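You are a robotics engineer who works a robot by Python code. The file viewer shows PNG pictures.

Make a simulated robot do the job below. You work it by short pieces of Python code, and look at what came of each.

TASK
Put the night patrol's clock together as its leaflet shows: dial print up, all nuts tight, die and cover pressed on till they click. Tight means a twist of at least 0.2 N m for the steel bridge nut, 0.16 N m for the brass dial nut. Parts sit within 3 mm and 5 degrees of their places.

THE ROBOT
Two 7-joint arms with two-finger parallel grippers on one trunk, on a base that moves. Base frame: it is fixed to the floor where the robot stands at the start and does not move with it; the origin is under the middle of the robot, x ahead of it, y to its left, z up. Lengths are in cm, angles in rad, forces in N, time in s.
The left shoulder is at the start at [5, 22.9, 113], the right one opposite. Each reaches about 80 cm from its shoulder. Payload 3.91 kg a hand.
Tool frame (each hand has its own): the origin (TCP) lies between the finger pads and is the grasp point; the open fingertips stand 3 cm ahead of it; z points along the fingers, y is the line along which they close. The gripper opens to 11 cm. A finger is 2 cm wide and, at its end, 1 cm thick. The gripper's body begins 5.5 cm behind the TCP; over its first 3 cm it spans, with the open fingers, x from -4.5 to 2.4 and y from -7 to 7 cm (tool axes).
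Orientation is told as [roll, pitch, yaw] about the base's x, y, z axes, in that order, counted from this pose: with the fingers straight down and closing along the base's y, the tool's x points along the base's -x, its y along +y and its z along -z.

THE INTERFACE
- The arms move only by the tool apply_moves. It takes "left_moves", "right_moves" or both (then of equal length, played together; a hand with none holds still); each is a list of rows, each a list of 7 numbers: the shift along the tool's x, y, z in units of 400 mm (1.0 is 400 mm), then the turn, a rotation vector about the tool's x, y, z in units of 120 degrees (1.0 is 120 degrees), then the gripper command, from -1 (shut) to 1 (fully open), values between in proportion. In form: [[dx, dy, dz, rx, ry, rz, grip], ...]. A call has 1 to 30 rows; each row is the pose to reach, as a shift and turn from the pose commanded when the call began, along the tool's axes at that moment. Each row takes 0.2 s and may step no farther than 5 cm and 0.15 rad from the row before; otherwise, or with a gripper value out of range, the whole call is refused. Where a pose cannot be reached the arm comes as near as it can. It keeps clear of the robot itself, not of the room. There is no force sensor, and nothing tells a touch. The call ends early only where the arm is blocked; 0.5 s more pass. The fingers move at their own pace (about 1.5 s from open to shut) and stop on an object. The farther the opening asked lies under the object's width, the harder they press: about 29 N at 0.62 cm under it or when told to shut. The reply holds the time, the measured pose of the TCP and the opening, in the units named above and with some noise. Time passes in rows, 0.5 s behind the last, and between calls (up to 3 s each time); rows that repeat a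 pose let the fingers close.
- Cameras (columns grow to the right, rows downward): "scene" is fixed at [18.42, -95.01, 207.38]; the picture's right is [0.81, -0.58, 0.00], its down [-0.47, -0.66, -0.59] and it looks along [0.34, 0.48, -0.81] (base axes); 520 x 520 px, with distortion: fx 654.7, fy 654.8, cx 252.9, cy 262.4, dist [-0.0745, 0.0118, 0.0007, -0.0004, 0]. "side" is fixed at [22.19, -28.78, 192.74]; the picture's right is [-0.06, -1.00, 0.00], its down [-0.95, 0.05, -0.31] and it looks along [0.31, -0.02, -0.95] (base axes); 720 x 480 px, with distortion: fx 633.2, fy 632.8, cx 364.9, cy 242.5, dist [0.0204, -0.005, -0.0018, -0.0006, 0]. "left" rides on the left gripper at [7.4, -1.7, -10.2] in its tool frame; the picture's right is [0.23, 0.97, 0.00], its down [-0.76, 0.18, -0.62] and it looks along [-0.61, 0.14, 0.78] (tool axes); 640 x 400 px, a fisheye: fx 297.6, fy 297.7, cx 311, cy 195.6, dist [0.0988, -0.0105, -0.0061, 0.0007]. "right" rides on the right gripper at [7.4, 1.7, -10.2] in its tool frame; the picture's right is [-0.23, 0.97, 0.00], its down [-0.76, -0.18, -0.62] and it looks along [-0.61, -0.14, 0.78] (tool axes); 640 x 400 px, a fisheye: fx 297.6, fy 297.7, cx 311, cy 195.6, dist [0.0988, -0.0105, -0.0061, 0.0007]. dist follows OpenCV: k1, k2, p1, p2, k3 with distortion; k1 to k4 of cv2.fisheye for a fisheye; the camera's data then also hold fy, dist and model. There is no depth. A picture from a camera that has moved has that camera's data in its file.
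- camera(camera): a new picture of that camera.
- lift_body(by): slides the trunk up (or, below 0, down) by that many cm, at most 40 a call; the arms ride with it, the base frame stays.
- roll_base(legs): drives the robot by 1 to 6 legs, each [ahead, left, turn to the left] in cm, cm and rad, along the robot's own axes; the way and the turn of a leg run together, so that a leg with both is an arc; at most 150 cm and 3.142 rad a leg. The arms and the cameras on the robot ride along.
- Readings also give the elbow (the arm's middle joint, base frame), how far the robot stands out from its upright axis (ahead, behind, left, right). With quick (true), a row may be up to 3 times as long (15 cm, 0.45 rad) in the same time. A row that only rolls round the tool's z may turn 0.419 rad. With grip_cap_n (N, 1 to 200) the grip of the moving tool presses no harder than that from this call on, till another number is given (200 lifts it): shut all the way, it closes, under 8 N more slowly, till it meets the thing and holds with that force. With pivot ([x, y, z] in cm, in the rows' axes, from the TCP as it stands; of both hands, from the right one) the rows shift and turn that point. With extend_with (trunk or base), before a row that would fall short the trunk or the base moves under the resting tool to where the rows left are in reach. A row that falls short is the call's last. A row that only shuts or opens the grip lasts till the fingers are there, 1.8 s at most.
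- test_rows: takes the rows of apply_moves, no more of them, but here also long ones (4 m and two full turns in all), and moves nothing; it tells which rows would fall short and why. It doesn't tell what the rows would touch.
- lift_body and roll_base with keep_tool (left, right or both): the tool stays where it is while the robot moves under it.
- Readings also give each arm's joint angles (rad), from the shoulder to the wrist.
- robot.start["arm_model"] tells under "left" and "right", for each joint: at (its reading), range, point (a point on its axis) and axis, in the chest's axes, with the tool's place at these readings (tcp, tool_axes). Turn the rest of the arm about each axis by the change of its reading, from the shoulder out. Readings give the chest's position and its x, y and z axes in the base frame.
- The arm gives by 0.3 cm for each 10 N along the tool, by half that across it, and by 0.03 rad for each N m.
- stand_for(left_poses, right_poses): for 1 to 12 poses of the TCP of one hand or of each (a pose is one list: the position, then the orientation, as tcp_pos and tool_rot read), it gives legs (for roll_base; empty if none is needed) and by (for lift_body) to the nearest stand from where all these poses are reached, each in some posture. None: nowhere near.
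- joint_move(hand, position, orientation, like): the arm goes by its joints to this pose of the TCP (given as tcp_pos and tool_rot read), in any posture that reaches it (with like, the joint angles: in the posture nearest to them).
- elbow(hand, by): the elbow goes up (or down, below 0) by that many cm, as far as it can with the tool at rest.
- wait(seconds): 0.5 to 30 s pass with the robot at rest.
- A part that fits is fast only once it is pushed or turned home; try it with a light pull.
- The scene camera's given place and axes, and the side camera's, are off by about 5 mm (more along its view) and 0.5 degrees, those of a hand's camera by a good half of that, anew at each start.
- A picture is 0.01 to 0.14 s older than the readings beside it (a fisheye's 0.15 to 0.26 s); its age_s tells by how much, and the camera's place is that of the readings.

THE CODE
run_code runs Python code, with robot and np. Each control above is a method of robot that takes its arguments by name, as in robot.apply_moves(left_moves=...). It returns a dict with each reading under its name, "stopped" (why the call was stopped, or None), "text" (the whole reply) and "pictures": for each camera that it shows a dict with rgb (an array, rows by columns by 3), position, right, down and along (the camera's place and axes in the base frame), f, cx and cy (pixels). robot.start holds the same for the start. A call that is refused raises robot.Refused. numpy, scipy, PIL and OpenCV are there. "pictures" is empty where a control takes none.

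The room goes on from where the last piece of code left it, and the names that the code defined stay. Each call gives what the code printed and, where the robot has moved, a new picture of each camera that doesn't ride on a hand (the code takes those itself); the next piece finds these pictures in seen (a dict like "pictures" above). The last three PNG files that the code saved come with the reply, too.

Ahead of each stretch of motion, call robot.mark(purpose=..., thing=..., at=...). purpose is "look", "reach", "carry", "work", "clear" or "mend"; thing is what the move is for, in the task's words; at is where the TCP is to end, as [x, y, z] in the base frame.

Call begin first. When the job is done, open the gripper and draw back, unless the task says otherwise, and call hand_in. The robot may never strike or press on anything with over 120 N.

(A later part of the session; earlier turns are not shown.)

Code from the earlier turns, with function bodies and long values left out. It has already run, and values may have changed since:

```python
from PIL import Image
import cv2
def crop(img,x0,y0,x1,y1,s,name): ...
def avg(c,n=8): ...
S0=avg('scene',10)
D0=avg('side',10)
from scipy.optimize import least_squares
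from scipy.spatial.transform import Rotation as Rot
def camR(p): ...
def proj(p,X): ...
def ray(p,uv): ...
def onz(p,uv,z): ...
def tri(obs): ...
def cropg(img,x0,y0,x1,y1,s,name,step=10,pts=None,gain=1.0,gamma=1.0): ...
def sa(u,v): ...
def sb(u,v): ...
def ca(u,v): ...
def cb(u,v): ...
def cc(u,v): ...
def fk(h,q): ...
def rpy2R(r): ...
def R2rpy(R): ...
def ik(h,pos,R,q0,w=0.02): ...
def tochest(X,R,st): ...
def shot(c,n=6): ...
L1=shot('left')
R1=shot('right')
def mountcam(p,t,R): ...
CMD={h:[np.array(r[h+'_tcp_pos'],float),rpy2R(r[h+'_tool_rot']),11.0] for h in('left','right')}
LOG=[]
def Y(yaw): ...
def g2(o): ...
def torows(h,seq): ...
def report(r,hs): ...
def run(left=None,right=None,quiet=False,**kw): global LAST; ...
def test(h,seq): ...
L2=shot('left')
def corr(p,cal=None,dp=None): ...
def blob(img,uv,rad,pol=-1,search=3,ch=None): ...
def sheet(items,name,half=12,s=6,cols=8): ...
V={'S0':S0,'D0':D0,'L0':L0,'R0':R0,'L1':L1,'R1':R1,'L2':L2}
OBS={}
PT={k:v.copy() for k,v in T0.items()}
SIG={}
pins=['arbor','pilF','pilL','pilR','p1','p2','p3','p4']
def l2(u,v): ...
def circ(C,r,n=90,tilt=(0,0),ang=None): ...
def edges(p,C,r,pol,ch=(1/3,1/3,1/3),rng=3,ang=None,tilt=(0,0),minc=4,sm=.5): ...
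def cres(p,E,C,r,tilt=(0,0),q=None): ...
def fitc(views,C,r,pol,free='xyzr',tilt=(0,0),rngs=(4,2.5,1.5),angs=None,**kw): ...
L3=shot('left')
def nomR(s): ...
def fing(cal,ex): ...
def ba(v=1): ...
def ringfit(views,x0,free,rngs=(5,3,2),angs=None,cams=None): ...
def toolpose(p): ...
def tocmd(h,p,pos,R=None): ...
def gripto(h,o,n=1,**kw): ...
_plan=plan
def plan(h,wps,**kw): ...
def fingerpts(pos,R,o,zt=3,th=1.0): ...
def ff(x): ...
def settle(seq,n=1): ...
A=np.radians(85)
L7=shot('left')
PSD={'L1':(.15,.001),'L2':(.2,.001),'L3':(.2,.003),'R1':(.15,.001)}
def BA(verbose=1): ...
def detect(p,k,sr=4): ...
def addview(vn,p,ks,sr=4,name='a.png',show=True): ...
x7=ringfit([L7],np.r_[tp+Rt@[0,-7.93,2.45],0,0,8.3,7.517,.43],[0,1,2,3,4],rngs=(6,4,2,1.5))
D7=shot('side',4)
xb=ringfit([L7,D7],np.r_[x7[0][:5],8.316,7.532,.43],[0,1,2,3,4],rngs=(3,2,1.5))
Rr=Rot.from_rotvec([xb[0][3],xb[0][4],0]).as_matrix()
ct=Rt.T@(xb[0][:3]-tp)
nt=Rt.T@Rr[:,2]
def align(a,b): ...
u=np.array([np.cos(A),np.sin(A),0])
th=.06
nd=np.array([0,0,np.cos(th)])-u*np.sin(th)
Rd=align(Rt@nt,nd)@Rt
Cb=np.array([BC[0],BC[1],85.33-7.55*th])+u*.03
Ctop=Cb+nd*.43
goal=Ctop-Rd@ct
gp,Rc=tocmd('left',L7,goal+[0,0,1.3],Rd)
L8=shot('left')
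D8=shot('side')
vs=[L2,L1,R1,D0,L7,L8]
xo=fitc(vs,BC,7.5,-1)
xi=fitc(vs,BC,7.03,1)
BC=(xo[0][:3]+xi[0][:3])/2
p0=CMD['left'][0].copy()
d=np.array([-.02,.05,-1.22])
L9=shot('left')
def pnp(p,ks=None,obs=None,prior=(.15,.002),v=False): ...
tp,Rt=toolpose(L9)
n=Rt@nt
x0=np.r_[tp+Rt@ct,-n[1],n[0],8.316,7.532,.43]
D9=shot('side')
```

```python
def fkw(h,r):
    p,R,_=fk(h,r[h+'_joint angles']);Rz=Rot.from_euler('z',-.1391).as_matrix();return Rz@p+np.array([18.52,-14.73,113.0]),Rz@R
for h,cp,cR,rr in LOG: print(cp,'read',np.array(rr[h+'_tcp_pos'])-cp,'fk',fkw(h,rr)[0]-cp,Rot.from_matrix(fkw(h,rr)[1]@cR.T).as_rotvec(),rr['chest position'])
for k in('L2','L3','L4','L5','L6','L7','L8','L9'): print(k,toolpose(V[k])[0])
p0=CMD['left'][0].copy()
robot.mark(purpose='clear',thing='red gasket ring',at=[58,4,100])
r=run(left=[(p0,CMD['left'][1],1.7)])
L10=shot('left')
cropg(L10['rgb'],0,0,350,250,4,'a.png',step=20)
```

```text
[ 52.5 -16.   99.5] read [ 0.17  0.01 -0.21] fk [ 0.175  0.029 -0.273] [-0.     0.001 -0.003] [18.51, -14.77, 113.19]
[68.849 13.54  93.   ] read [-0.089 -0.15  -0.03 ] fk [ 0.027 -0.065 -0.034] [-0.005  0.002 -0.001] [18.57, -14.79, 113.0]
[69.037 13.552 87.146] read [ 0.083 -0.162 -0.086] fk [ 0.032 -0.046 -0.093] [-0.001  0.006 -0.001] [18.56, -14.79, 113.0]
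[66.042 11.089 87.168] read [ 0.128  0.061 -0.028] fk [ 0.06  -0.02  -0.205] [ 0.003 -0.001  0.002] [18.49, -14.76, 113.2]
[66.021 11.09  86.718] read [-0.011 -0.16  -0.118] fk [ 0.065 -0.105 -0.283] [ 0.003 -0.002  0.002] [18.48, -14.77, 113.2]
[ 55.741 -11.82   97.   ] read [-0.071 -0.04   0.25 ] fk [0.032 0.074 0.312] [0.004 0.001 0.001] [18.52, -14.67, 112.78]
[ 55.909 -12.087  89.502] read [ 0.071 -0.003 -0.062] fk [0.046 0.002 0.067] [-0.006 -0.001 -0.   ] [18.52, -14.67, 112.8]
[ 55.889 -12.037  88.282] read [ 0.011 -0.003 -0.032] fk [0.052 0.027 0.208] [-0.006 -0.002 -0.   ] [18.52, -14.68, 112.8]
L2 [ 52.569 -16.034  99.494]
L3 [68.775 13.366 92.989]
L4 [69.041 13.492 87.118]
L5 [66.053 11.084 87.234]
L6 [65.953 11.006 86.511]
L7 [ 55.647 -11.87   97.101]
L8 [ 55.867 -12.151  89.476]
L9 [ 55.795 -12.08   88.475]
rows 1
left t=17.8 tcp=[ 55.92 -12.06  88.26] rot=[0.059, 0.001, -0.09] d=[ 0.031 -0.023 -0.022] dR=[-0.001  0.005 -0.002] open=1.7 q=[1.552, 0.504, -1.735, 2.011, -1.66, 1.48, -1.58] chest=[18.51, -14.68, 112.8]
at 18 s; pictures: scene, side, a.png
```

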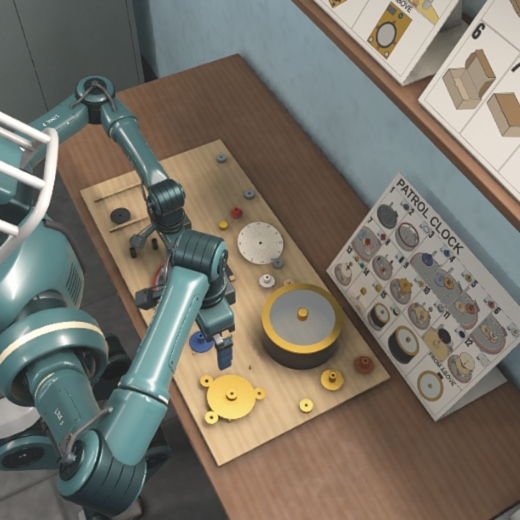

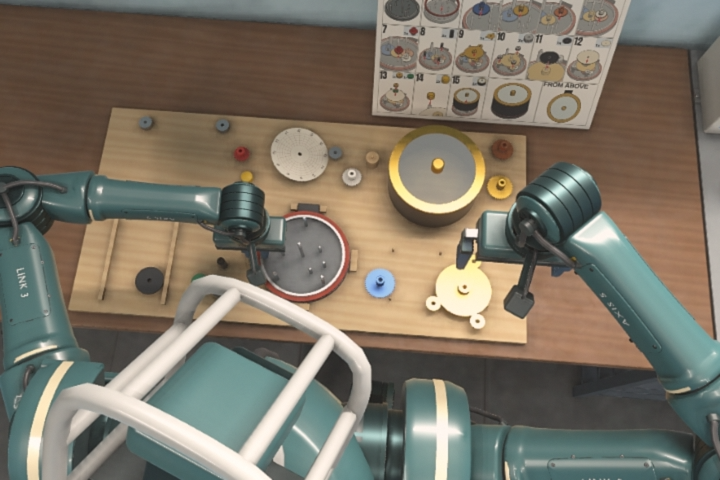

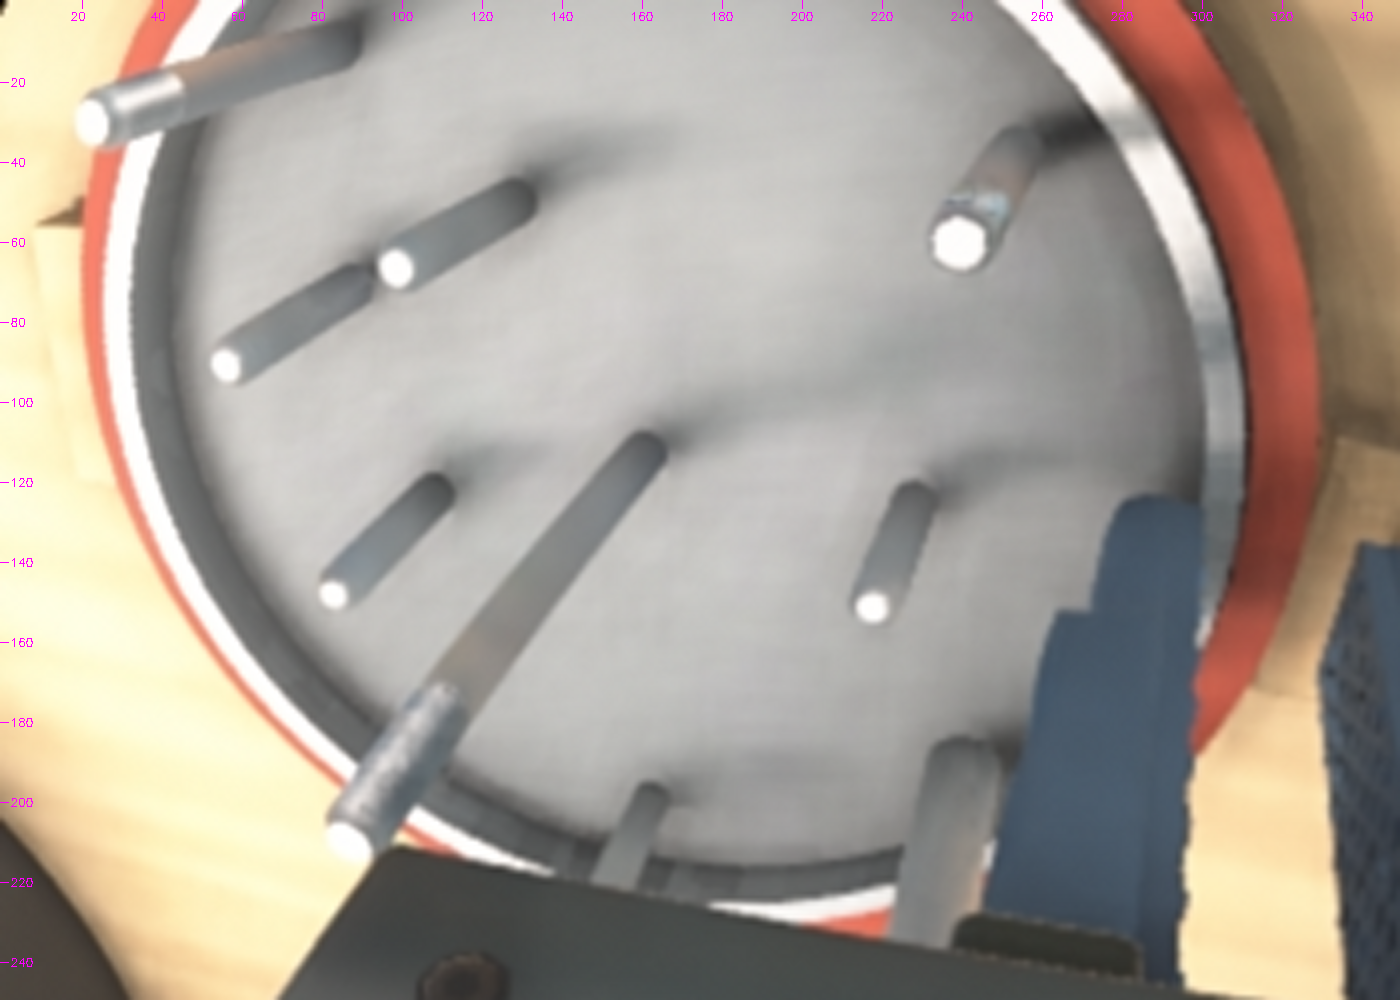

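```python
addview('L10',L10,['p1','p2','p3','p4','sp1','sp2','sp3','green','black','arbor','pilL','pilR'],show=False,sr=6);pnp(L10);PSD['L9']=(.15,.003)
def fkw(h,r):
    p,R,_=fk(h,r[h+'_joint angles']);C=np.array(r['chest axes']);C=C if C[0,1]>0 else C.T
    C=Rot.from_matrix(C).as_matrix();return C@p+np.array(r['chest position']),C@R
print(toolpose(L10)[0],R2rpy(toolpose(L10)[1]),fkw('left',r)[0],R2rpy(fkw('left',r)[1]))
CMD['right'][0]=np.array([43.13,-48.36,117.28]);CMD['right'][1]=rpy2R([0,0,-.139]);print(fkw('right',r)[0])
hb=np.r_[PT['blue'][:2],93.0]
seqR=plan('right',[(hb,Y(np.radians(44)),3.0,4.5)])
test('right',seqR)
for tgt in([[55.6,-16.4,89],Y(.77)],[[66.3,-56.6,88.5],Y(-.3)],[[73.8,-58,88.5],Y(-.3)],[[69.7,-29.4,88.5],Y(-.5)]):
    s=seqR+_plan('right',[(hb,Y(.77),3,4.5),(np.array(tgt[0]),tgt[1],3,4.5)])[len(seqR):];test('right',s)
```

```text
pnp dp [-0.086  0.04  -0.052] [-1.68   0.328 -1.762] rms 0.66 [('sp3', [3.1, -0.6])]
[ 55.829 -12.088  88.268] [ 0.059  0.001 -0.088] [ 55.894 -12.066  88.337] [ 0.059  0.001 -0.093]
[ 43.097 -48.315 117.255]
test 10 every row is in reach
test 14 right hand would fall short: row 11, 12, 13, 14, 15 (row 11: joint 1, 2 at its end (1 is at the shoulder); short by 8.5 cm and 0.0 rad; the last pose is in reach with the trunk moved by -25.0 cm; with extend_with the robot looks for a place from which the rows are in reach)
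test 17 every row is in reach
test 18 right hand would fall short: row 16, 17, 18, 19 (row 16: joint 1, 2 at its end (1 is at the shoulder); short by 3.2 cm and 0.087 rad; another posture of the arm reaches the last pose; with extend_with the robot looks for a place from which the rows are in reach)
test 19 right hand would fall short: row 11, 12, 13, 14, 15, 16, 17, 18, 19, 20 (row 11: joint 1, 2 at its end (1 is at the shoulder); short by 0.5 cm and 0.017 rad; another posture of the arm reaches the last pose; with extend_with the robot looks for a place from which the rows are in reach)
at 18 s; pictures: scene, side
```

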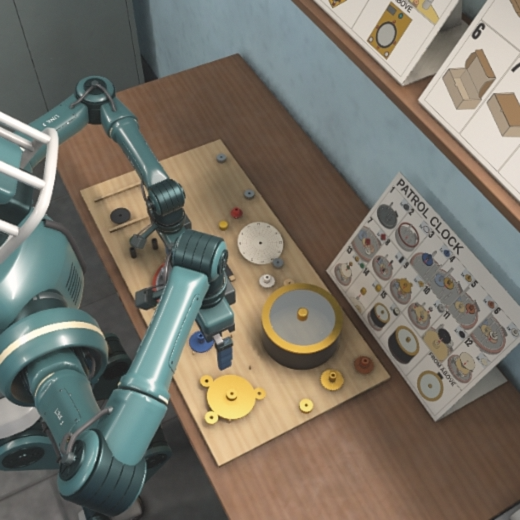

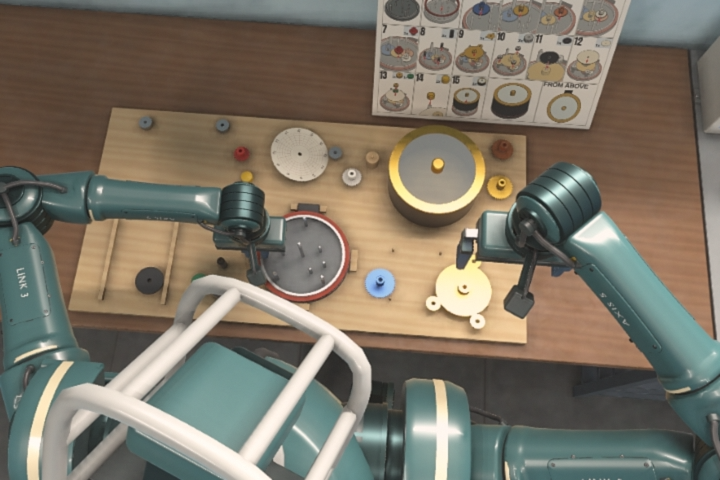

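```python
OBS.pop(('L10','sp3'))
p0=CMD['left'][0].copy()
seq=plan('left',[(p0+[0,0,7],None,None,3),([61,3,99],Y(np.radians(10)),None,4.5)],blend=3)
robot.mark(purpose='clear',thing='red gasket ring',at=[61,3,99])
r=run(left=seq)
ST=(18.52,-14.73,-.1391,113.0)
q0=np.array(r['right_joint angles'])
for tgt,yaw in(([47,-39,106],.4),([49,-36,104],.6)):
    p,R=tochest(tgt,Y(yaw),ST)
    for qq in([1.5,1.0,1.6,2.2,-1.5,1.5,-2.0],[1.5,1.0,-1.6,2.2,1.5,1.5,-2.0],[1.0,1.2,-1.,2.2,-1.5,1.5,-2.0],[1.5,1.0,-1.6,2.2,-1.5,1.5,-2.0]):
        q,e=ik('right',p,R,np.array(qq));Rz=Rot.from_euler('z',ST[2]).as_matrix()
        print(q,round(e,2),'elbow',Rz@fk('right',q)[2][3]+[ST[0],ST[1],113])
        if e<.1:
            for s in np.linspace(0,1,7):
                a,b,c=fk('right',q0+(q-q0)*s);print('    ',Rz@a+[ST[0],ST[1],113],(Rz@b)[:,2],Rz@c[3]+[ST[0],ST[1],113])
```

```text
rows 9
left t=20.1 tcp=[61.17  2.91 98.91] rot=[-0.003, -0.002, 0.177] d=[ 0.17 -0.09 -0.09] dR=[-0.003 -0.002  0.002] open=1.7 q=[1.726, 1.018, -1.583, 2.051, -1.445, 1.637, -1.789] chest=[18.45, -14.72, 112.91]
[-0.552  2.257  0.898  2.274 -0.995  1.364 -2.567] 0.0 elbow [ 28.997 -62.53  130.1  ]
     [ 43.074 -48.341 117.415] [ 0.  0. -1.] [ 18.346 -64.131 129.838]
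     [ 44.269 -47.083 115.694] [ 0.002 -0.019 -1.   ] [ 19.94  -63.881 130.324]
     [ 45.284 -45.713 113.868] [ 0.004 -0.032 -0.999] [ 21.633 -63.627 130.65 ]
     [ 46.091 -44.223 111.957] [ 0.006 -0.037 -0.999] [ 23.406 -63.367 130.8  ]
     [ 46.663 -42.608 109.987] [ 0.006 -0.034 -0.999] [ 25.238 -63.099 130.763]
     [ 46.973 -40.866 107.989] [ 0.005 -0.022 -1.   ] [ 27.109 -62.821 130.532]
     [ 47. -39. 106.] [ 0.  0. -1.] [ 28.997 -62.53  130.1  ]
[ 2.833  0.698 -2.546  2.273  2.309 -1.158  0.408] 0.0 elbow [ 26.573 -58.242 135.798]
     [ 43.074 -48.341 117.415] [ 0.  0. -1.] [ 18.346 -64.131 129.838]
     [ 43.696 -41.617 121.534] [ 0.19   0.795 -0.576] [ 13.746 -67.017 122.263]
     [ 47.363 -40.713 131.215] [0.304 0.928 0.214] [ 16.065 -68.796 115.176]
     [ 55.129 -39.532 133.819] [0.495 0.721 0.485] [ 22.92  -69.052 113.058]
     [ 60.964 -30.875 125.691] [0.672 0.738 0.06 ] [ 29.557 -67.407 117.496]
     [ 57.696 -28.617 111.544] [ 0.502  0.537 -0.678] [ 31.476 -63.739 126.51 ]
     [ 47. -39. 106.] [-0.  0. -1.] [ 26.573 -58.242 135.798]
[ 1.483  0.921 -0.994  2.273 -1.267  1.987 -2.279] 0.0 elbow [ 36.924 -64.329 112.322]
     [ 43.074 -48.341 117.415] [ 0.  0. -1.] [ 18.346 -64.131 129.838]
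     [ 41.523 -52.159 114.963] [ 0.031  0.103 -0.994] [ 15.45  -66.714 124.076]
     [ 41.319 -53.037 111.574] [ 0.036  0.207 -0.978] [ 15.665 -68.419 117.921]
     [ 42.511 -51.271 108.531] [ 0.014  0.275 -0.961] [ 18.862 -69.129 112.75 ]
     [ 44.36  -47.625 106.634] [-0.023  0.274 -0.962] [ 24.296 -68.73  109.731]
     [ 45.997 -43.16  105.934] [-0.041  0.181 -0.983] [ 30.772 -67.14  109.56 ]
     [ 47. -39. 106.] [ 0.  0. -1.] [ 36.924 -64.329 112.322]
[ 1.801  0.998 -1.354  2.273 -1.203  1.795 -2.35 ] 0.0 elbow [ 34.512 -65.331 117.614]
     [ 43.074 -48.341 117.415] [ 0.  0. -1.] [ 18.346 -64.131 129.838]
     [ 41.631 -52.163 115.028] [ 0.051  0.121 -0.991] [ 14.842 -66.524 124.279]
     [ 41.701 -52.736 111.686] [ 0.073  0.245 -0.967] [ 14.859 -68.219 118.308]
     [ 43.192 -50.432 108.822] [ 0.054  0.326 -0.944] [ 18.138 -69.081 113.656]
     [ 45.063 -46.33  107.139] [ 0.009  0.325 -0.946] [ 23.595 -68.96  111.699]
     [ 46.37  -41.976 106.377] [-0.022  0.216 -0.976] [ 29.62  -67.73  113.088]
     [ 47. -39. 106.] [-0.  0. -1.] [ 34.512 -65.331 117.614]
[ 1.418  0.789 -1.017  2.229 -1.376  1.987 -2.429] 0.0 elbow [ 40.136 -61.872 110.514]
     [ 43.074 -48.341 117.415] [ 0.  0. -1.] [ 18.346 -64.131 129.838]
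     [ 41.881 -52.52  114.482] [ 0.031  0.115 -0.993] [ 15.689 -66.986 123.452]
     [ 42.126 -53.361 110.487] [ 0.033  0.228 -0.973] [ 16.367 -68.69  116.705]
     [ 43.845 -51.116 106.941] [ 0.002  0.299 -0.954] [ 20.209 -69.104 111.084]
     [ 46.149 -46.64  104.769] [-0.042  0.294 -0.955] [ 26.363 -68.122 107.828]
     [ 48.017 -41.164 103.983] [-0.058  0.192 -0.98 ] [ 33.502 -65.699 107.636]
     [ 49. -36. 104.] [ 0.  0. -1.] [ 40.136 -61.872 110.514]
[-0.452  2.546  0.681  2.229  2.282 -1.078  0.291] 0.0 elbow [ 30.817 -56.091 136.033]
     [ 43.074 -48.341 117.415] [ 0.  0. -1.] [ 18.346 -64.131 129.838]
     [ 44.527 -35.284 119.208] [-0.005  0.575 -0.818] [ 19.9   -63.027 131.53 ]
     [ 48.657 -27.023 124.905] [ 0.14   0.898 -0.416] [ 21.718 -61.826 132.999]
     [ 56.389 -25.702 127.424] [ 0.486  0.858 -0.169] [ 23.762 -60.528 134.21 ]
     [ 62.482 -29.297 121.903] [ 0.758  0.56  -0.333] [ 25.991 -59.138 135.132]
     [ 60.287 -33.764 111.214] [ 0.61   0.22  -0.761] [ 28.359 -57.658 135.745]
     [ 49. -36. 104.] [ 0.  0. -1.] [ 30.817 -56.091 136.033]
[ 1.426  0.792 -1.026  2.229 -1.374  1.98  -2.431] 0.0 elbow [ 40.079 -61.937 110.691]
     [ 43.074 -48.341 117.415] [ 0.  0. -1.] [ 18.346 -64.131 129.838]
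     [ 41.887 -52.515 114.487] [ 0.032  0.115 -0.993] [ 15.674 -66.979 123.466]
     [ 42.141 -53.347 110.498] [ 0.034  0.229 -0.973] [ 16.345 -68.684 116.732]
     [ 43.867 -51.089 106.96 ] [ 0.004  0.3   -0.954] [ 20.186 -69.106 111.132]
     [ 46.17  -46.602 104.796] [-0.04   0.295 -0.955] [ 26.339 -68.141 107.91 ]
     [ 48.027 -41.131 104.005] [-0.057  0.193 -0.98 ] [ 33.469 -65.74  107.762]
     [ 49. -36. 104.] [ 0.  0. -1.] [ 40.079 -61.937 110.691]
[ 1.751  0.876 -1.391  2.229 -1.281  1.747 -2.491] 0.0 elbow [ 37.925 -63.333 117.168]
     [ 43.074 -48.341 117.415] [ 0.  0. -1.] [ 18.346 -64.131 129.838]
     [ 42.07  -52.381 114.597] [ 0.057  0.139 -0.989] [ 15.078 -66.786 123.713]
     [ 42.695 -52.763 110.76 ] [ 0.077  0.275 -0.958] [ 15.617 -68.512 117.259]
     [ 44.761 -49.826 107.543] [ 0.051  0.363 -0.931] [ 19.631 -69.149 112.354]
     [ 47.011 -44.806 105.676] [-0.003  0.358 -0.934] [ 25.883 -68.549 110.447]
     [ 48.401 -39.545 104.729] [-0.036  0.236 -0.971] [ 32.59  -66.614 112.162]
     [ 49. -36. 104.] [ 0.  0. -1.] [ 37.925 -63.333 117.168]
at 20 s; pictures: scene, side
```

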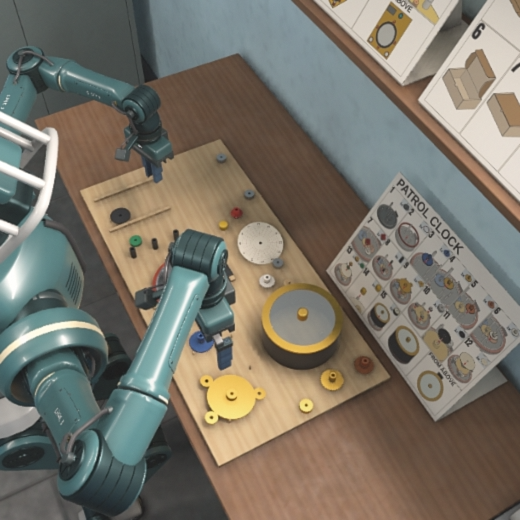

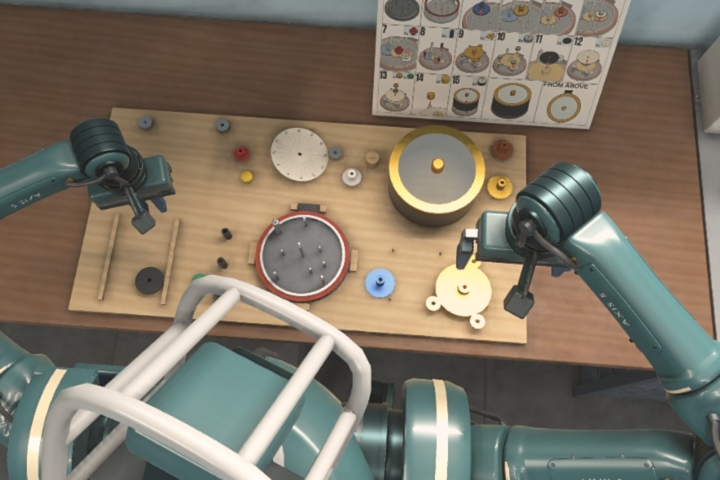

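```python
robot.mark(purpose='reach',thing='blue wheel',at=[47.5,-36,102])
r=robot.joint_move(hand='right',position=[47.5,-36,102],orientation=[0,0,.6],like=[1.75,.9,-1.4,2.25,-1.28,1.75,-2.47])
CMD['right']=[np.array([47.5,-36,102.]),Y(.6),11.0];report(r,['right']);print(fkw('right',r)[0]);LAST=r
R2=shot('right');L11=shot('left')
cropg(R2['rgb'],0,0,640,300,2,'a.png',step=40)
cropg(L11['rgb'],0,0,640,300,2,'b.png',step=40)
```

```text
right t=23.9 tcp=[ 47.5  -36.13 102.04] rot=[0.003, 0.0, 0.599] d=[ 0.   -0.13  0.04] dR=[ 0.002  0.002 -0.001] open=10.98 q=[1.731, 0.908, -1.424, 2.299, -1.311, 1.703, -2.463] chest=[18.46, -14.71, 112.9]
[ 47.554 -36.004 102.036]
at 24 s; pictures: scene, side, a.png, b.png
```

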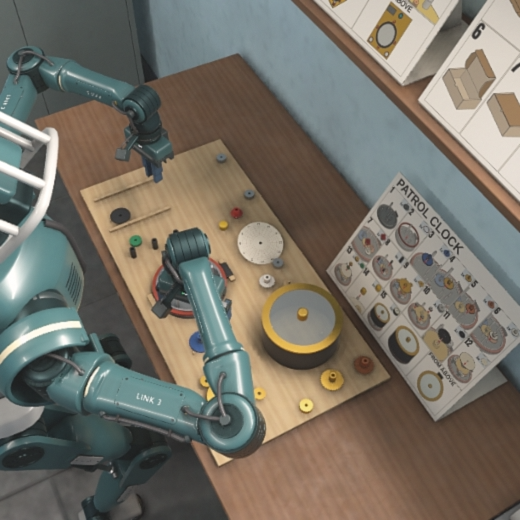

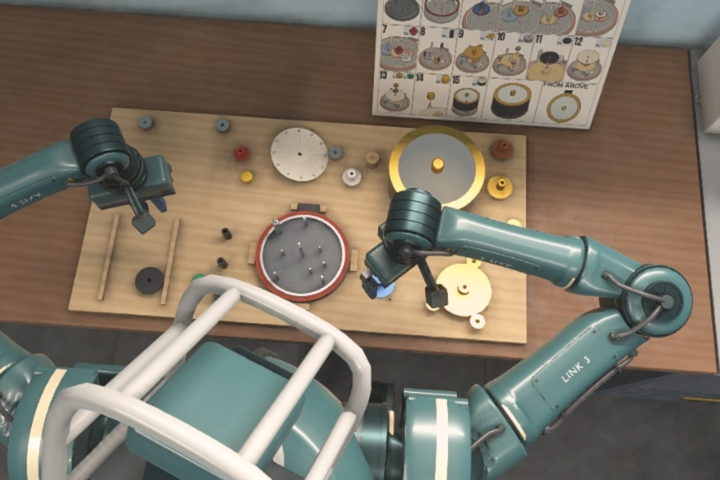

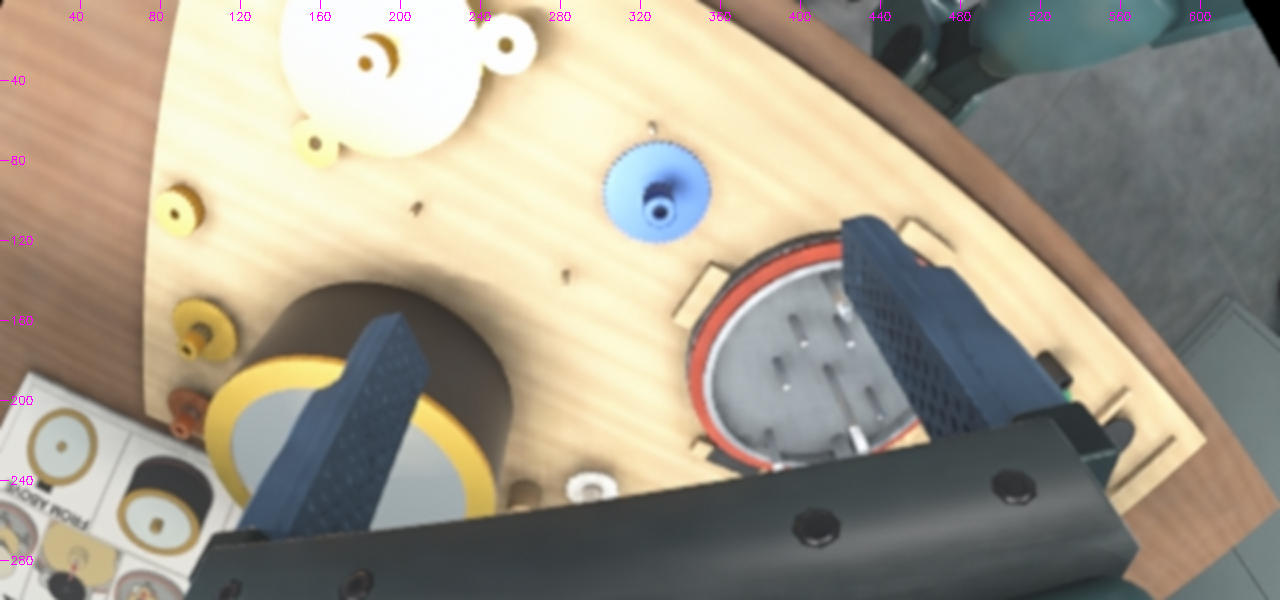

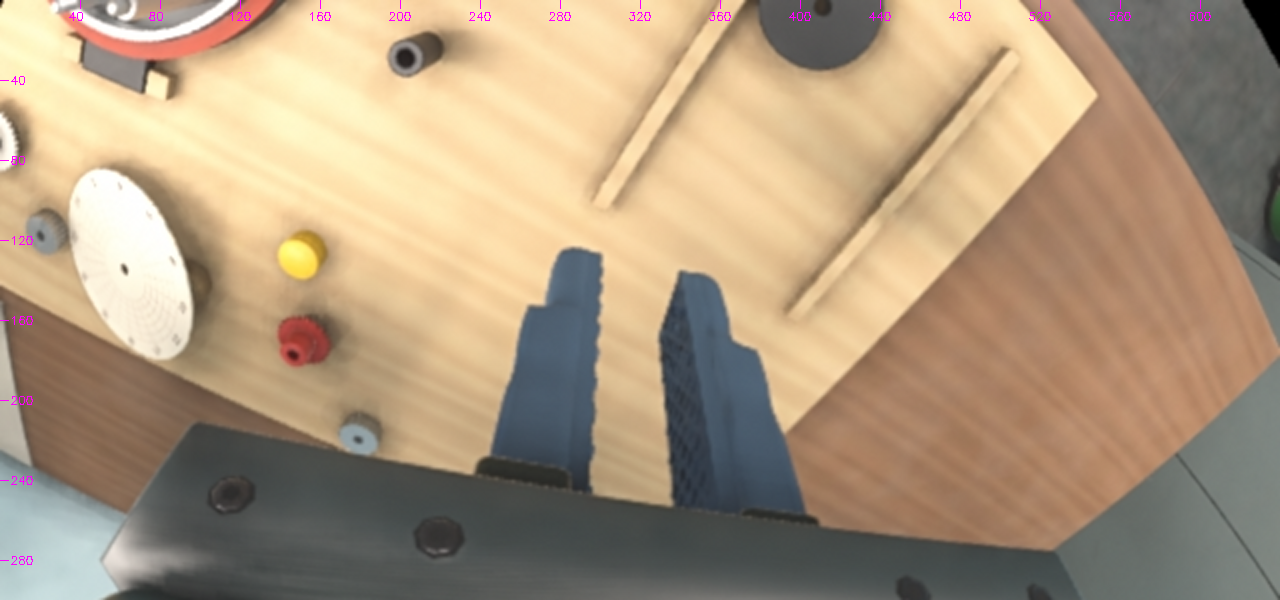

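```python
addview('R2',R2,['blue','bridge','brA','brB','bnut','yellow','p2','p3','p4'],name='a.png')
addview('L11',L11,['sp1','red','nut2','dial','nut3'],name='b.png')
PSD['R2']=(.09,.001)
BA(1)
# leaflet plane
LC=[tri([(corr(D0),np.array((365+38/5,575/5))),(corr(S0),np.array((320+30/5,165+527/5)))])[0],tri([(corr(D0),np.array((365+1122/5,645/5))),(corr(S0),np.array((320+577/5,165+1281/5)))])[0]]
P3=tri([(corr(D0),np.array((365+92/5,140/5))),(corr(S0),np.array((320+252/5,165+270/5)))])[0];print(LC,P3)
ex=(LC[1]-LC[0]);W=np.linalg.norm(ex);ex/=W;ey=P3-LC[0];ey-=ex*(ey@ex);ey/=np.linalg.norm(ey);print(W,ex,ey)
def rect(p,u0,u1,v0,v1,s):
    uu,vv=np.meshgrid(np.arange(u0,u1,1/s),np.arange(v1,v0,-1/s));X=LC[0]+uu[...,None]*ex+vv[...,None]*ey
    m=proj(corr(p),X.reshape(-1,3)).reshape(*uu.shape,2).astype(np.float32)
    a=cv2.remap(p['rgb'],m[...,0],m[...,1],cv2.INTER_LANCZOS4).astype(np.float32);a=a+1.2*(a-cv2.GaussianBlur(a,(0,0),s*.2))
    return np.clip(a*1.3,0,255).astype(np.uint8)
Image.fromarray(rect(S0,0,W,0,30,38)).save('c.png')
```

```text
scene [-0.084  0.036  0.417] [ 5.803 -1.576  3.894] sd [0.308 0.32  0.29 ] [2.157 2.064 1.801]
side [-0.288  0.16   0.229] [ 1.663 -5.033 -1.425] sd [0.28  0.294 0.203] [2.642 2.469 1.4  ]
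left [-0.22   0.091  0.53 ] [ 2.286 -0.386  0.075] sd [0.025 0.098 0.13 ] [1.761 1.511 1.323]
right [0.034 0.149 0.296] [-1.28  -3.828  0.128] sd [0.031 0.098 0.128] [1.812 1.518 1.423]
D0 rms 0.1  []
L0 rms 0.09 [-0.044  0.05  -0.048] []
L1 rms 0.12 [ 0.196 -0.234 -0.085] []
L10 rms 0.11 [-0.078  0.016 -0.056] []
L11 rms 0.07 [ 0.073 -0.054  0.057] []
L2 rms 0.16 [-0.083 -0.075  0.109] []
L3 rms 0.0 [0.01  0.002 0.005] []
L7 rms 0.18 [ 0.055  0.062 -0.022] []
L8 rms 0.12 [-0.03  -0.036  0.065] []
L9 rms 0.08 [ 0.057 -0.049  0.144] []
R0 rms 0.25 [-0.002  0.032  0.031] []
R1 rms 0.13 [-0.023 -0.06   0.014] []
R2 rms 0.12 [-0.019  0.011 -0.083] []
S0 rms 0.08  []
finger [0.941 0.093 2.879] [0.011 0.017 0.152] cost 42.146195649768885
[array([ 83.362, -34.169,  82.785]), array([ 77.795, -75.691,  82.851])] [ 92.229 -36.414  97.466]
41.893879793066795 [-0.133 -0.991  0.002] [ 0.522 -0.069  0.85 ]
at 24 s; pictures: a.png, b.png, c.png
```

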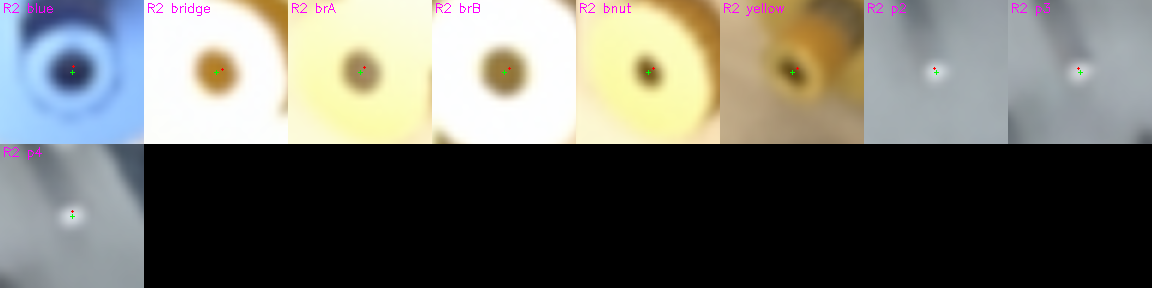

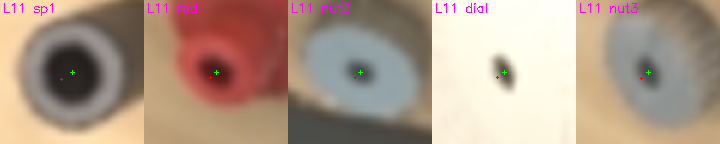

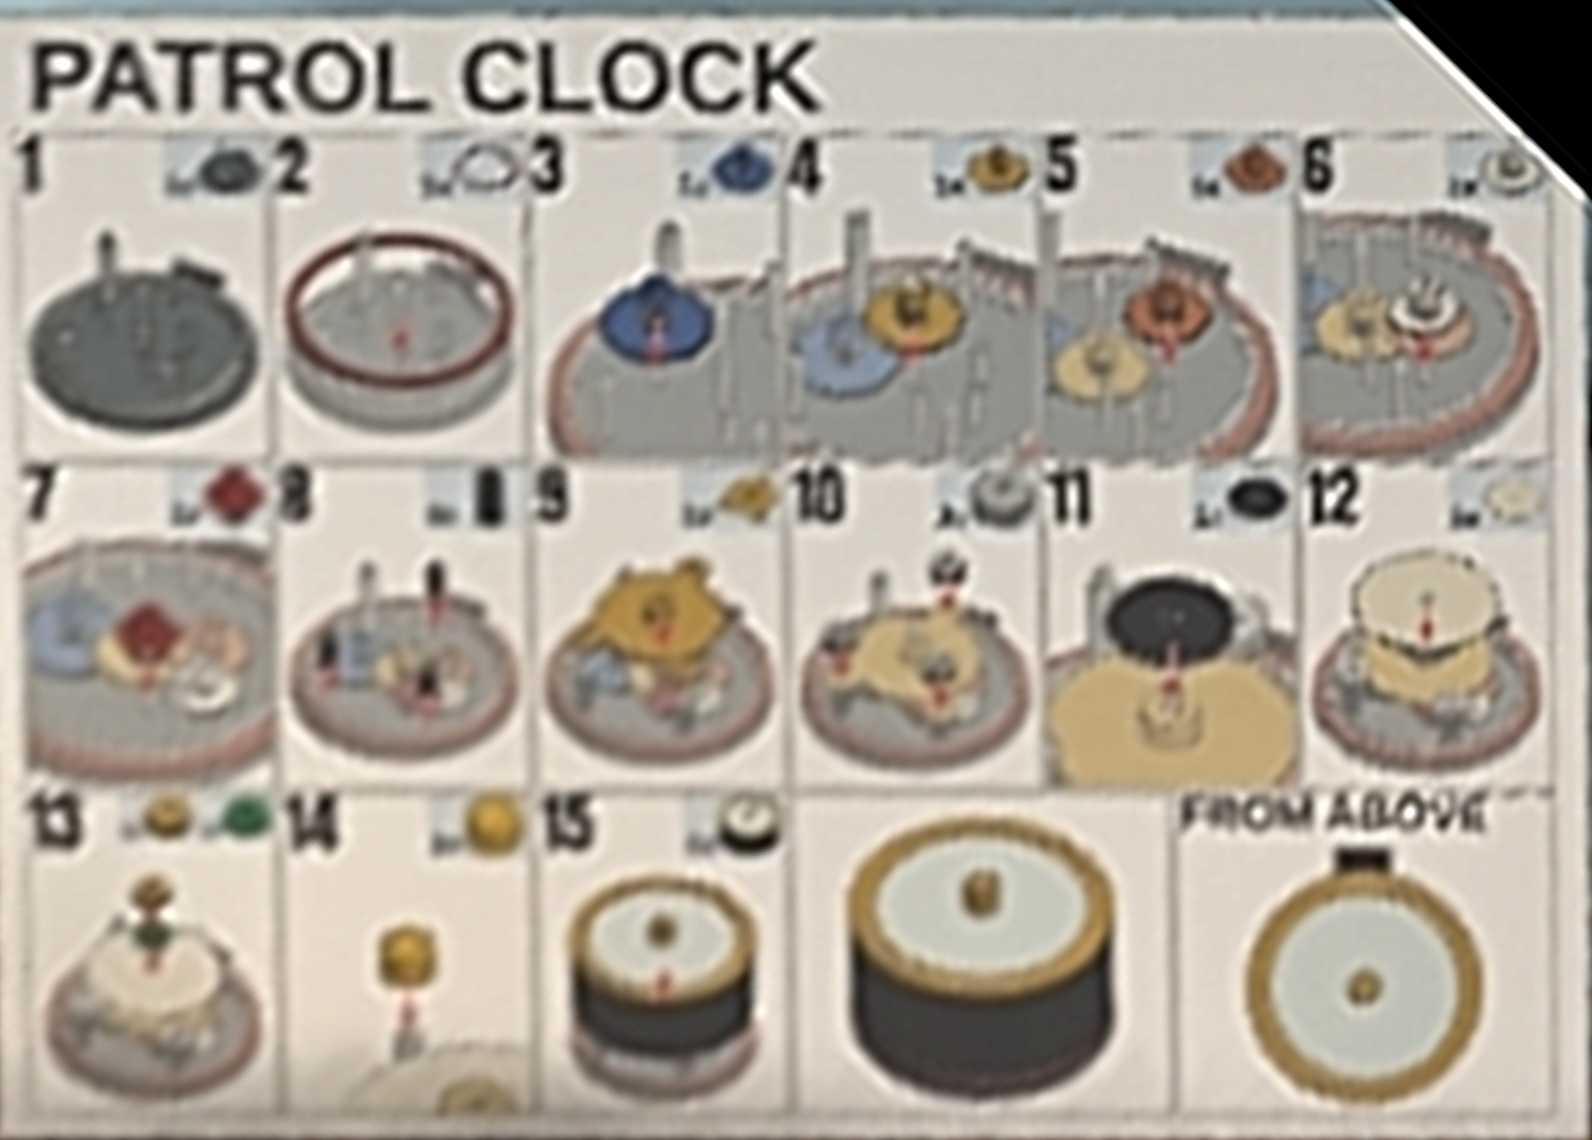

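```python
for k in['blue','yellow','copper','white','red','sp1','sp2','sp3','nut1','nut2','nut3','green','black','bnut','dial','bridge','brA','brB','brC']+pins: print(k,PT[k])
def tile(p,X,half,size=300,pts=None,gamma=1.0,lab=None,gain=1.0):
    q=corr(p);uv=proj(q,X)[0];d=np.linalg.norm(X-q['position']);hp=half*p['f']/d;s=size/2/hp
    M=np.array([[s,0,size/2-uv[0]*s],[0,s,size/2-uv[1]*s]]);a=cv2.warpAffine(p['rgb'],M,(size,size),flags=cv2.INTER_CUBIC)
    a=(255*np.clip(a*gain/255.,0,1)**gamma).astype(np.uint8)
    if pts is not None:
        for w_ in proj(q,pts): cv2.circle(a,(int(round(w_[0]*s+M[0,2])),int(round(w_[1]*s+M[1,2]))),1,(0,255,0),-1)
    if lab: cv2.putText(a,lab,(2,12),0,.45,(255,0,255),1)
    return a
def grid(T,name,cols=4):
    T=list(T)
    while len(T)%cols: T.append(np.zeros_like(T[0]))
    Image.fromarray(np.vstack([np.hstack(T[i:i+cols]) for i in range(0,len(T),cols)])).save(name)
def ax(k): return PT[k]-np.outer(np.arange(0,3.1,.5),[0,0,1])
print(fitc([R2,L2],PT['blue'],.68,-1,ch=(1,0,0),free='xyr',rngs=(2,1.5))[:3],fitc([R2,L2],PT['blue'],.33,1,ch=(1,0,0),free='xyr',rngs=(2,1.5))[:3])
for k,vs,r0,ch,z0 in(('blue',[R2,L2,D0,S0,R1],2.7,(1,0,-1),83.6),('yellow',[R2,D0,S0,R1],2.4,(0,0,1),84.2),('copper',[D0,S0,R1],2.0,(0,1,0),84.4),('white',[D0,S0,L1],1.8,(0,0,-1),84.8),('red',[D0,S0,L1,L11],1.4,(-1,1.3,0),85.)):
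    print(k,fitc(vs,np.r_[PT[k][:2],z0],r0,1,ch=ch,free='zr',rngs=(3,2,1.5))[:3])
grid([tile(p,PT[k]-[0,0,1.4],3.2,pts=ax(k),lab=k) for k,p in(('blue',L2),('blue',R2),('yellow',R2),('yellow',S0),('copper',R2),('copper',S0),('white',L7),('white',S0),('red',L3),('red',L11),('sp2',L8),('nut3',L11))],'a.png')
```

```text
blue [ 49.525 -33.211  86.01 ]
yellow [ 66.371 -56.616  86.085]
copper [ 73.892 -57.983  86.07 ]
white [ 69.786 -29.357  86.084]
red [75.526 -9.068 86.098]
sp1 [59.942 -6.367 86.129]
sp2 [54.51  -5.634 86.131]
sp3 [49.046 -4.908 86.132]
nut1 [83.366  9.207 84.399]
nut2 [81.953 -5.366 84.401]
nut3 [ 75.006 -26.495  84.396]
green [51.53  -1.504 84.075]
black [52.249  7.206 84.292]
bnut [ 58.424 -58.047  84.384]
dial [ 74.834 -19.91   84.86 ]
bridge [ 47.468 -47.766  85.563]
brA [ 52.46  -50.242  83.816]
brB [ 45.059 -42.156  84.791]
brC [ 41.425 -49.398  85.012]
arbor [ 55.069 -19.782  91.651]
pilF [ 60.668 -20.385  88.332]
pilL [ 51.185 -15.245  88.441]
pilR [ 50.009 -23.244  88.436]
p1 [ 55.588 -16.352  86.89 ]
p2 [ 55.812 -22.986  86.898]
p3 [ 52.96  -23.596  86.898]
p4 [ 51.964 -21.168  86.896]
(array([ 49.497, -33.182,  86.01 ,   0.677,   0.   ,   0.   ]), np.float64(0.33), [90, 89]) (array([ 49.528, -33.214,  86.01 ,   0.339,   0.   ,   0.   ]), np.float64(0.1), [90, 90])
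blue (array([ 49.525, -33.211,  83.506,   2.664,   0.   ,   0.   ]), np.float64(0.2), [90, 90, 90, 90, 90])
yellow (array([ 66.371, -56.616,  83.761,   2.591,   0.   ,   0.   ]), np.float64(0.38), [79, 81, 82, 81])
copper (array([ 73.892, -57.983,  84.115,   2.116,   0.   ,   0.   ]), np.float64(0.11), [85, 89, 90])
white (array([ 69.786, -29.357,  84.573,   1.752,   0.   ,   0.   ]), np.float64(0.1), [81, 90, 90])
red (array([75.526, -9.068, 84.801,  1.449,  0.   ,  0.   ]), np.float64(0.11), [90, 90, 86, 75])
at 24 s; pictures: a.png
```

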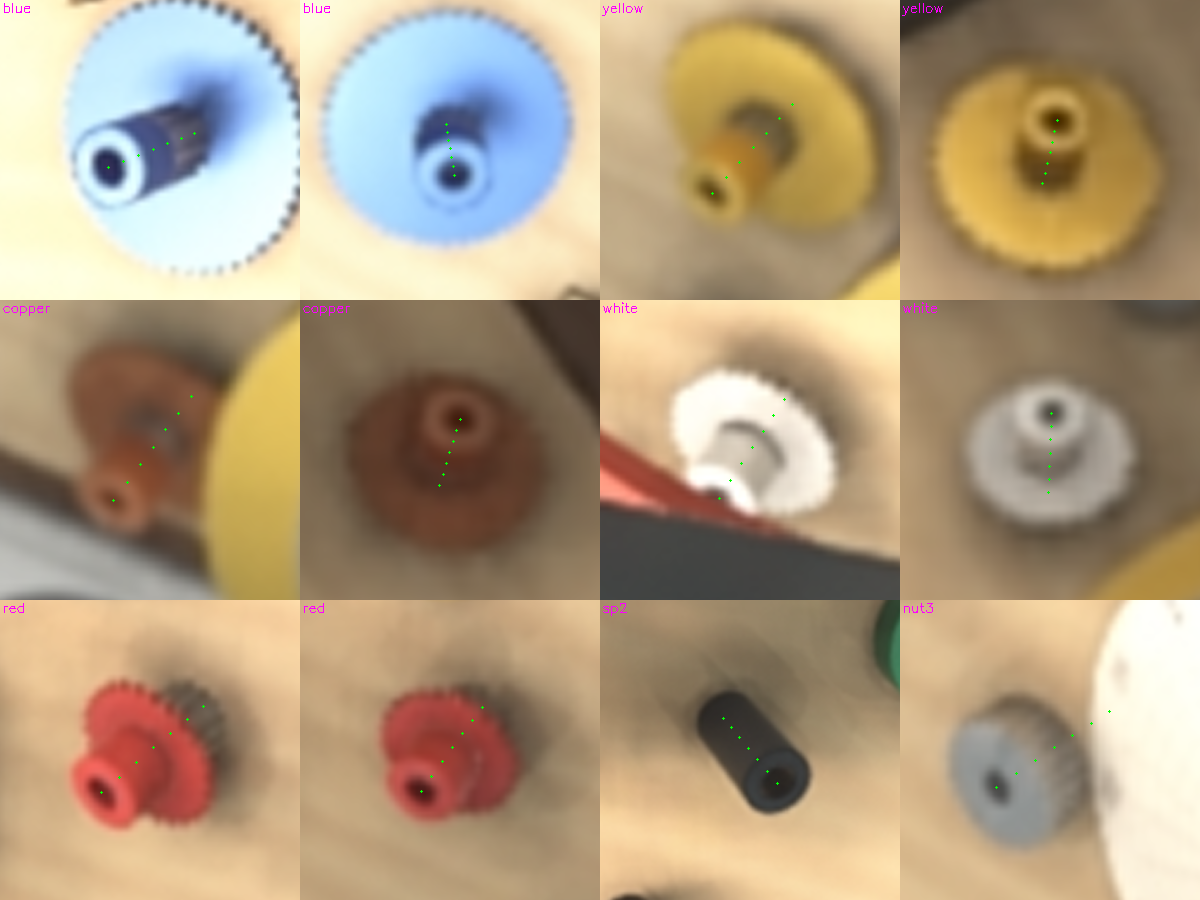

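```python
ZT=2.88
def approach(h,X,R,depth,o,via=(),up=4.0,v=4.5,n=1):
    g=np.array(X,float)+R[:,2]*(depth-ZT)
    return g,settle(plan(h,[*[(w_,R if i==len(via)-1 else None,o if i==0 else None,v) for i,w_ in enumerate(via)],(g-R[:,2]*up,R,o,v),(g,R,None,1.5)],blend=2.5),n)
Rb=Y(np.radians(44))
g,seq=approach('right',PT['blue'],Rb,.85,3.4)
robot.mark(purpose='reach',thing='blue wheel',at=g.tolist())
r=run(right=seq);print('fk',fkw('right',r)[0]-CMD['right'][0])
R3=shot('right');V['R3']=R3
def intool(p,X):
    tp,Rt=toolpose(p);return (np.array(X)-tp)@Rt
def fromtool(p,x):
    tp,Rt=toolpose(p);return tp+np.array(x)@Rt.T
c=fitc([R3],PT['blue'],.34,1,ch=(1,0,0),free='xyr',rngs=(5,3,2));print(c[:3],intool(R3,c[0][:3]))
cropg(R3['rgb'],0,0,640,300,2,'b.png',step=40)
grid([tile(R3,c[0][:3],2,600,pts=circ(c[0][:3],c[0][3],24))],'a.png',1)
```

```text
rows 9
right t=26.6 tcp=[ 49.55 -33.29  88.06] rot=[0.004, 0.001, 0.766] d=[ 0.025 -0.079  0.02 ] dR=[ 0.002  0.003 -0.002] open=3.47 q=[1.45, 0.789, -1.658, 2.236, -1.742, 1.485, -2.588] chest=[18.52, -14.68, 112.77]
fk [ 0.059  0.064 -0.075]
(array([ 49.803, -33.099,  86.01 ,   0.332,   0.   ,   0.   ]), np.float64(0.11), [81]) [-0.175  0.006  2.097]
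at 27 s; pictures: scene, side, b.png, a.png
```

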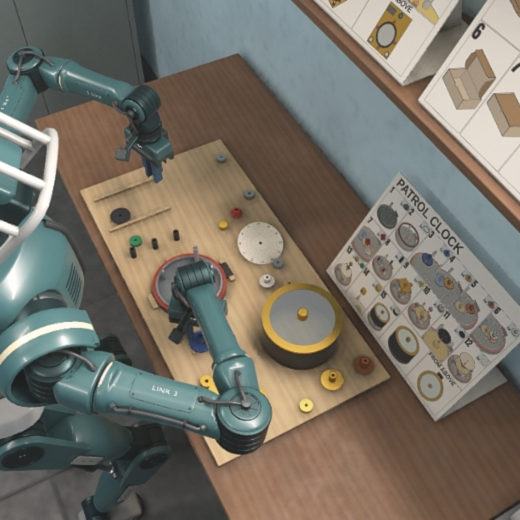

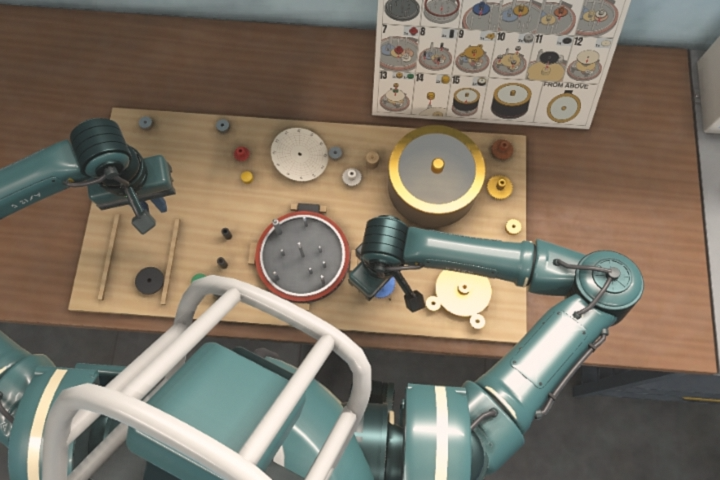

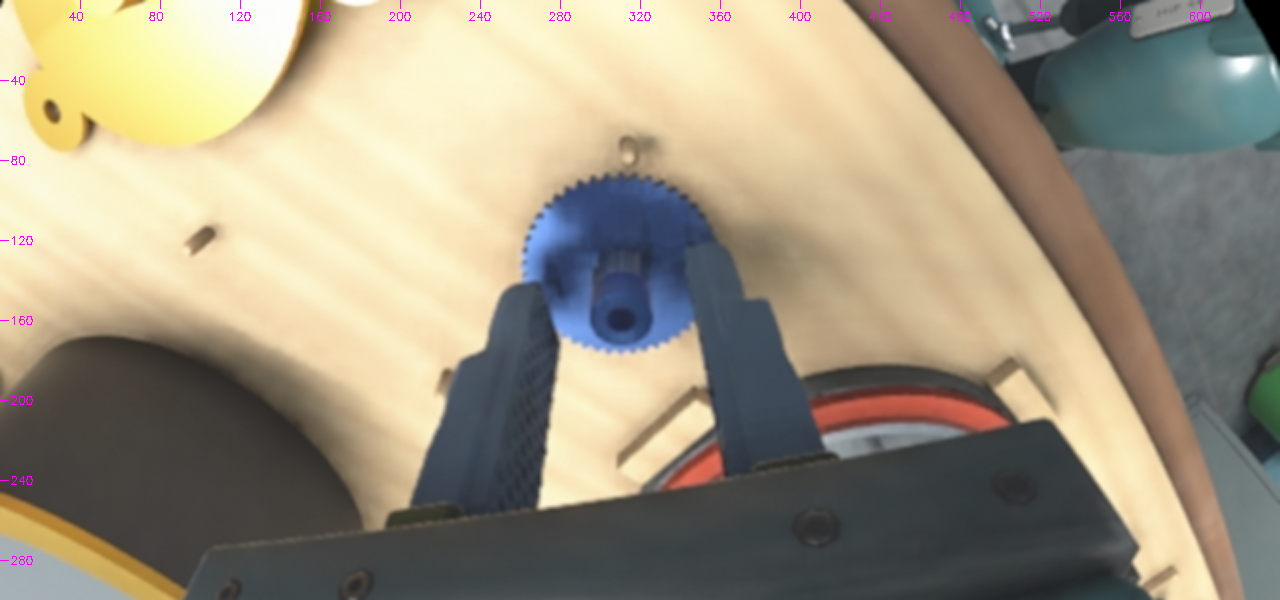

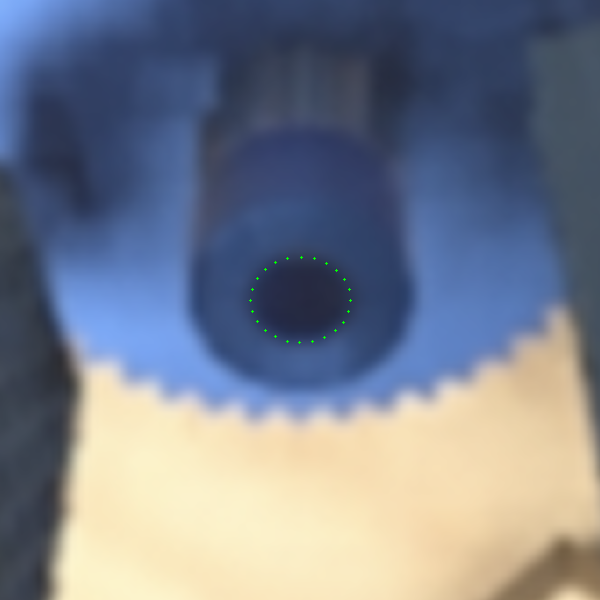

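```python
r=gripto('right',0.0);print('fk',fkw('right',r)[0]-CMD['right'][0])
R4=shot('right');V['R4']=R4
for h,cp,cR,rr in LOG: print(h,'read-fk',np.array(rr[h+'_tcp_pos'])-fkw(h,rr)[0],'fk-cmd',fkw(h,rr)[0]-cp)
c=fitc([R4],PT['blue'],.34,1,ch=(1,1,1),free='xyr',rngs=(5,3,2));print(c[:3],intool(R4,c[0][:3]),toolpose(R4)[0],fkw('right',r)[0])
for p in(R3,R4,R2,L2): print(fitc([p],np.r_[PT['blue'][:2],83.55],2.68,1,ch=(1,0,-.5),free='xyr',rngs=(5,3,2))[:3])
grid([tile(R4,c[0][:3],3,700,pts=circ(c[0][:3],c[0][3],24),gamma=.6)],'a.png',1)
```

```text
rows 1
right t=27.3 tcp=[ 49.55 -33.29  88.07] rot=[0.006, 0.001, 0.766] d=[ 0.025 -0.079  0.03 ] dR=[ 0.004  0.005 -0.002] open=1.35 q=[1.45, 0.789, -1.656, 2.236, -1.742, 1.485, -2.588] chest=[18.51, -14.68, 112.77]
fk [ 0.087  0.086 -0.022]
left read-fk [ 0.005  0.026 -0.127] fk-cmd [ 0.165 -0.016 -0.083]
left read-fk [-0.167 -0.023  0.004] fk-cmd [ 0.078 -0.127 -0.034]
left read-fk [ 0.01  -0.053  0.007] fk-cmd [ 0.073 -0.109 -0.093]
left read-fk [ 0.096  0.121 -0.017] fk-cmd [ 0.032 -0.06  -0.011]
left read-fk [-0.04  -0.008 -0.035] fk-cmd [ 0.028 -0.152 -0.083]
left read-fk [-0.103 -0.17   0.158] fk-cmd [0.032 0.13  0.092]
left read-fk [ 0.026 -0.061  0.072] fk-cmd [ 0.046  0.058 -0.133]
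left read-fk [-0.041 -0.074 -0.04 ] fk-cmd [0.052 0.071 0.008]
left read-fk [ 0.026  0.006 -0.077] fk-cmd [ 0.006 -0.029  0.056]
left read-fk [ 0.095 -0.099 -0.067] fk-cmd [ 0.075  0.009 -0.023]
right read-fk [-0.034 -0.143  0.095] fk-cmd [ 0.059  0.064 -0.075]
right read-fk [-0.062 -0.165  0.052] fk-cmd [ 0.087  0.086 -0.022]
(array([ 49.579, -33.285,  86.01 ,   0.551,   0.   ,   0.   ]), np.float64(0.26), [65]) [0.12  0.025 2.104] [ 49.685 -33.231  88.114] [ 49.612 -33.125  88.018]
(array([ 49.744, -33.123,  83.55 ,   2.694,   0.   ,   0.   ]), np.float64(0.41), [70])
(array([ 49.712, -33.211,  83.55 ,   2.695,   0.   ,   0.   ]), np.float64(0.21), [69])
(array([ 49.491, -33.25 ,  83.55 ,   2.686,   0.   ,   0.   ]), np.float64(0.1), [90])
(array([ 49.516, -33.118,  83.55 ,   2.7  ,   0.   ,   0.   ]), np.float64(0.1), [90])
at 27 s; pictures: scene, side, a.png
```

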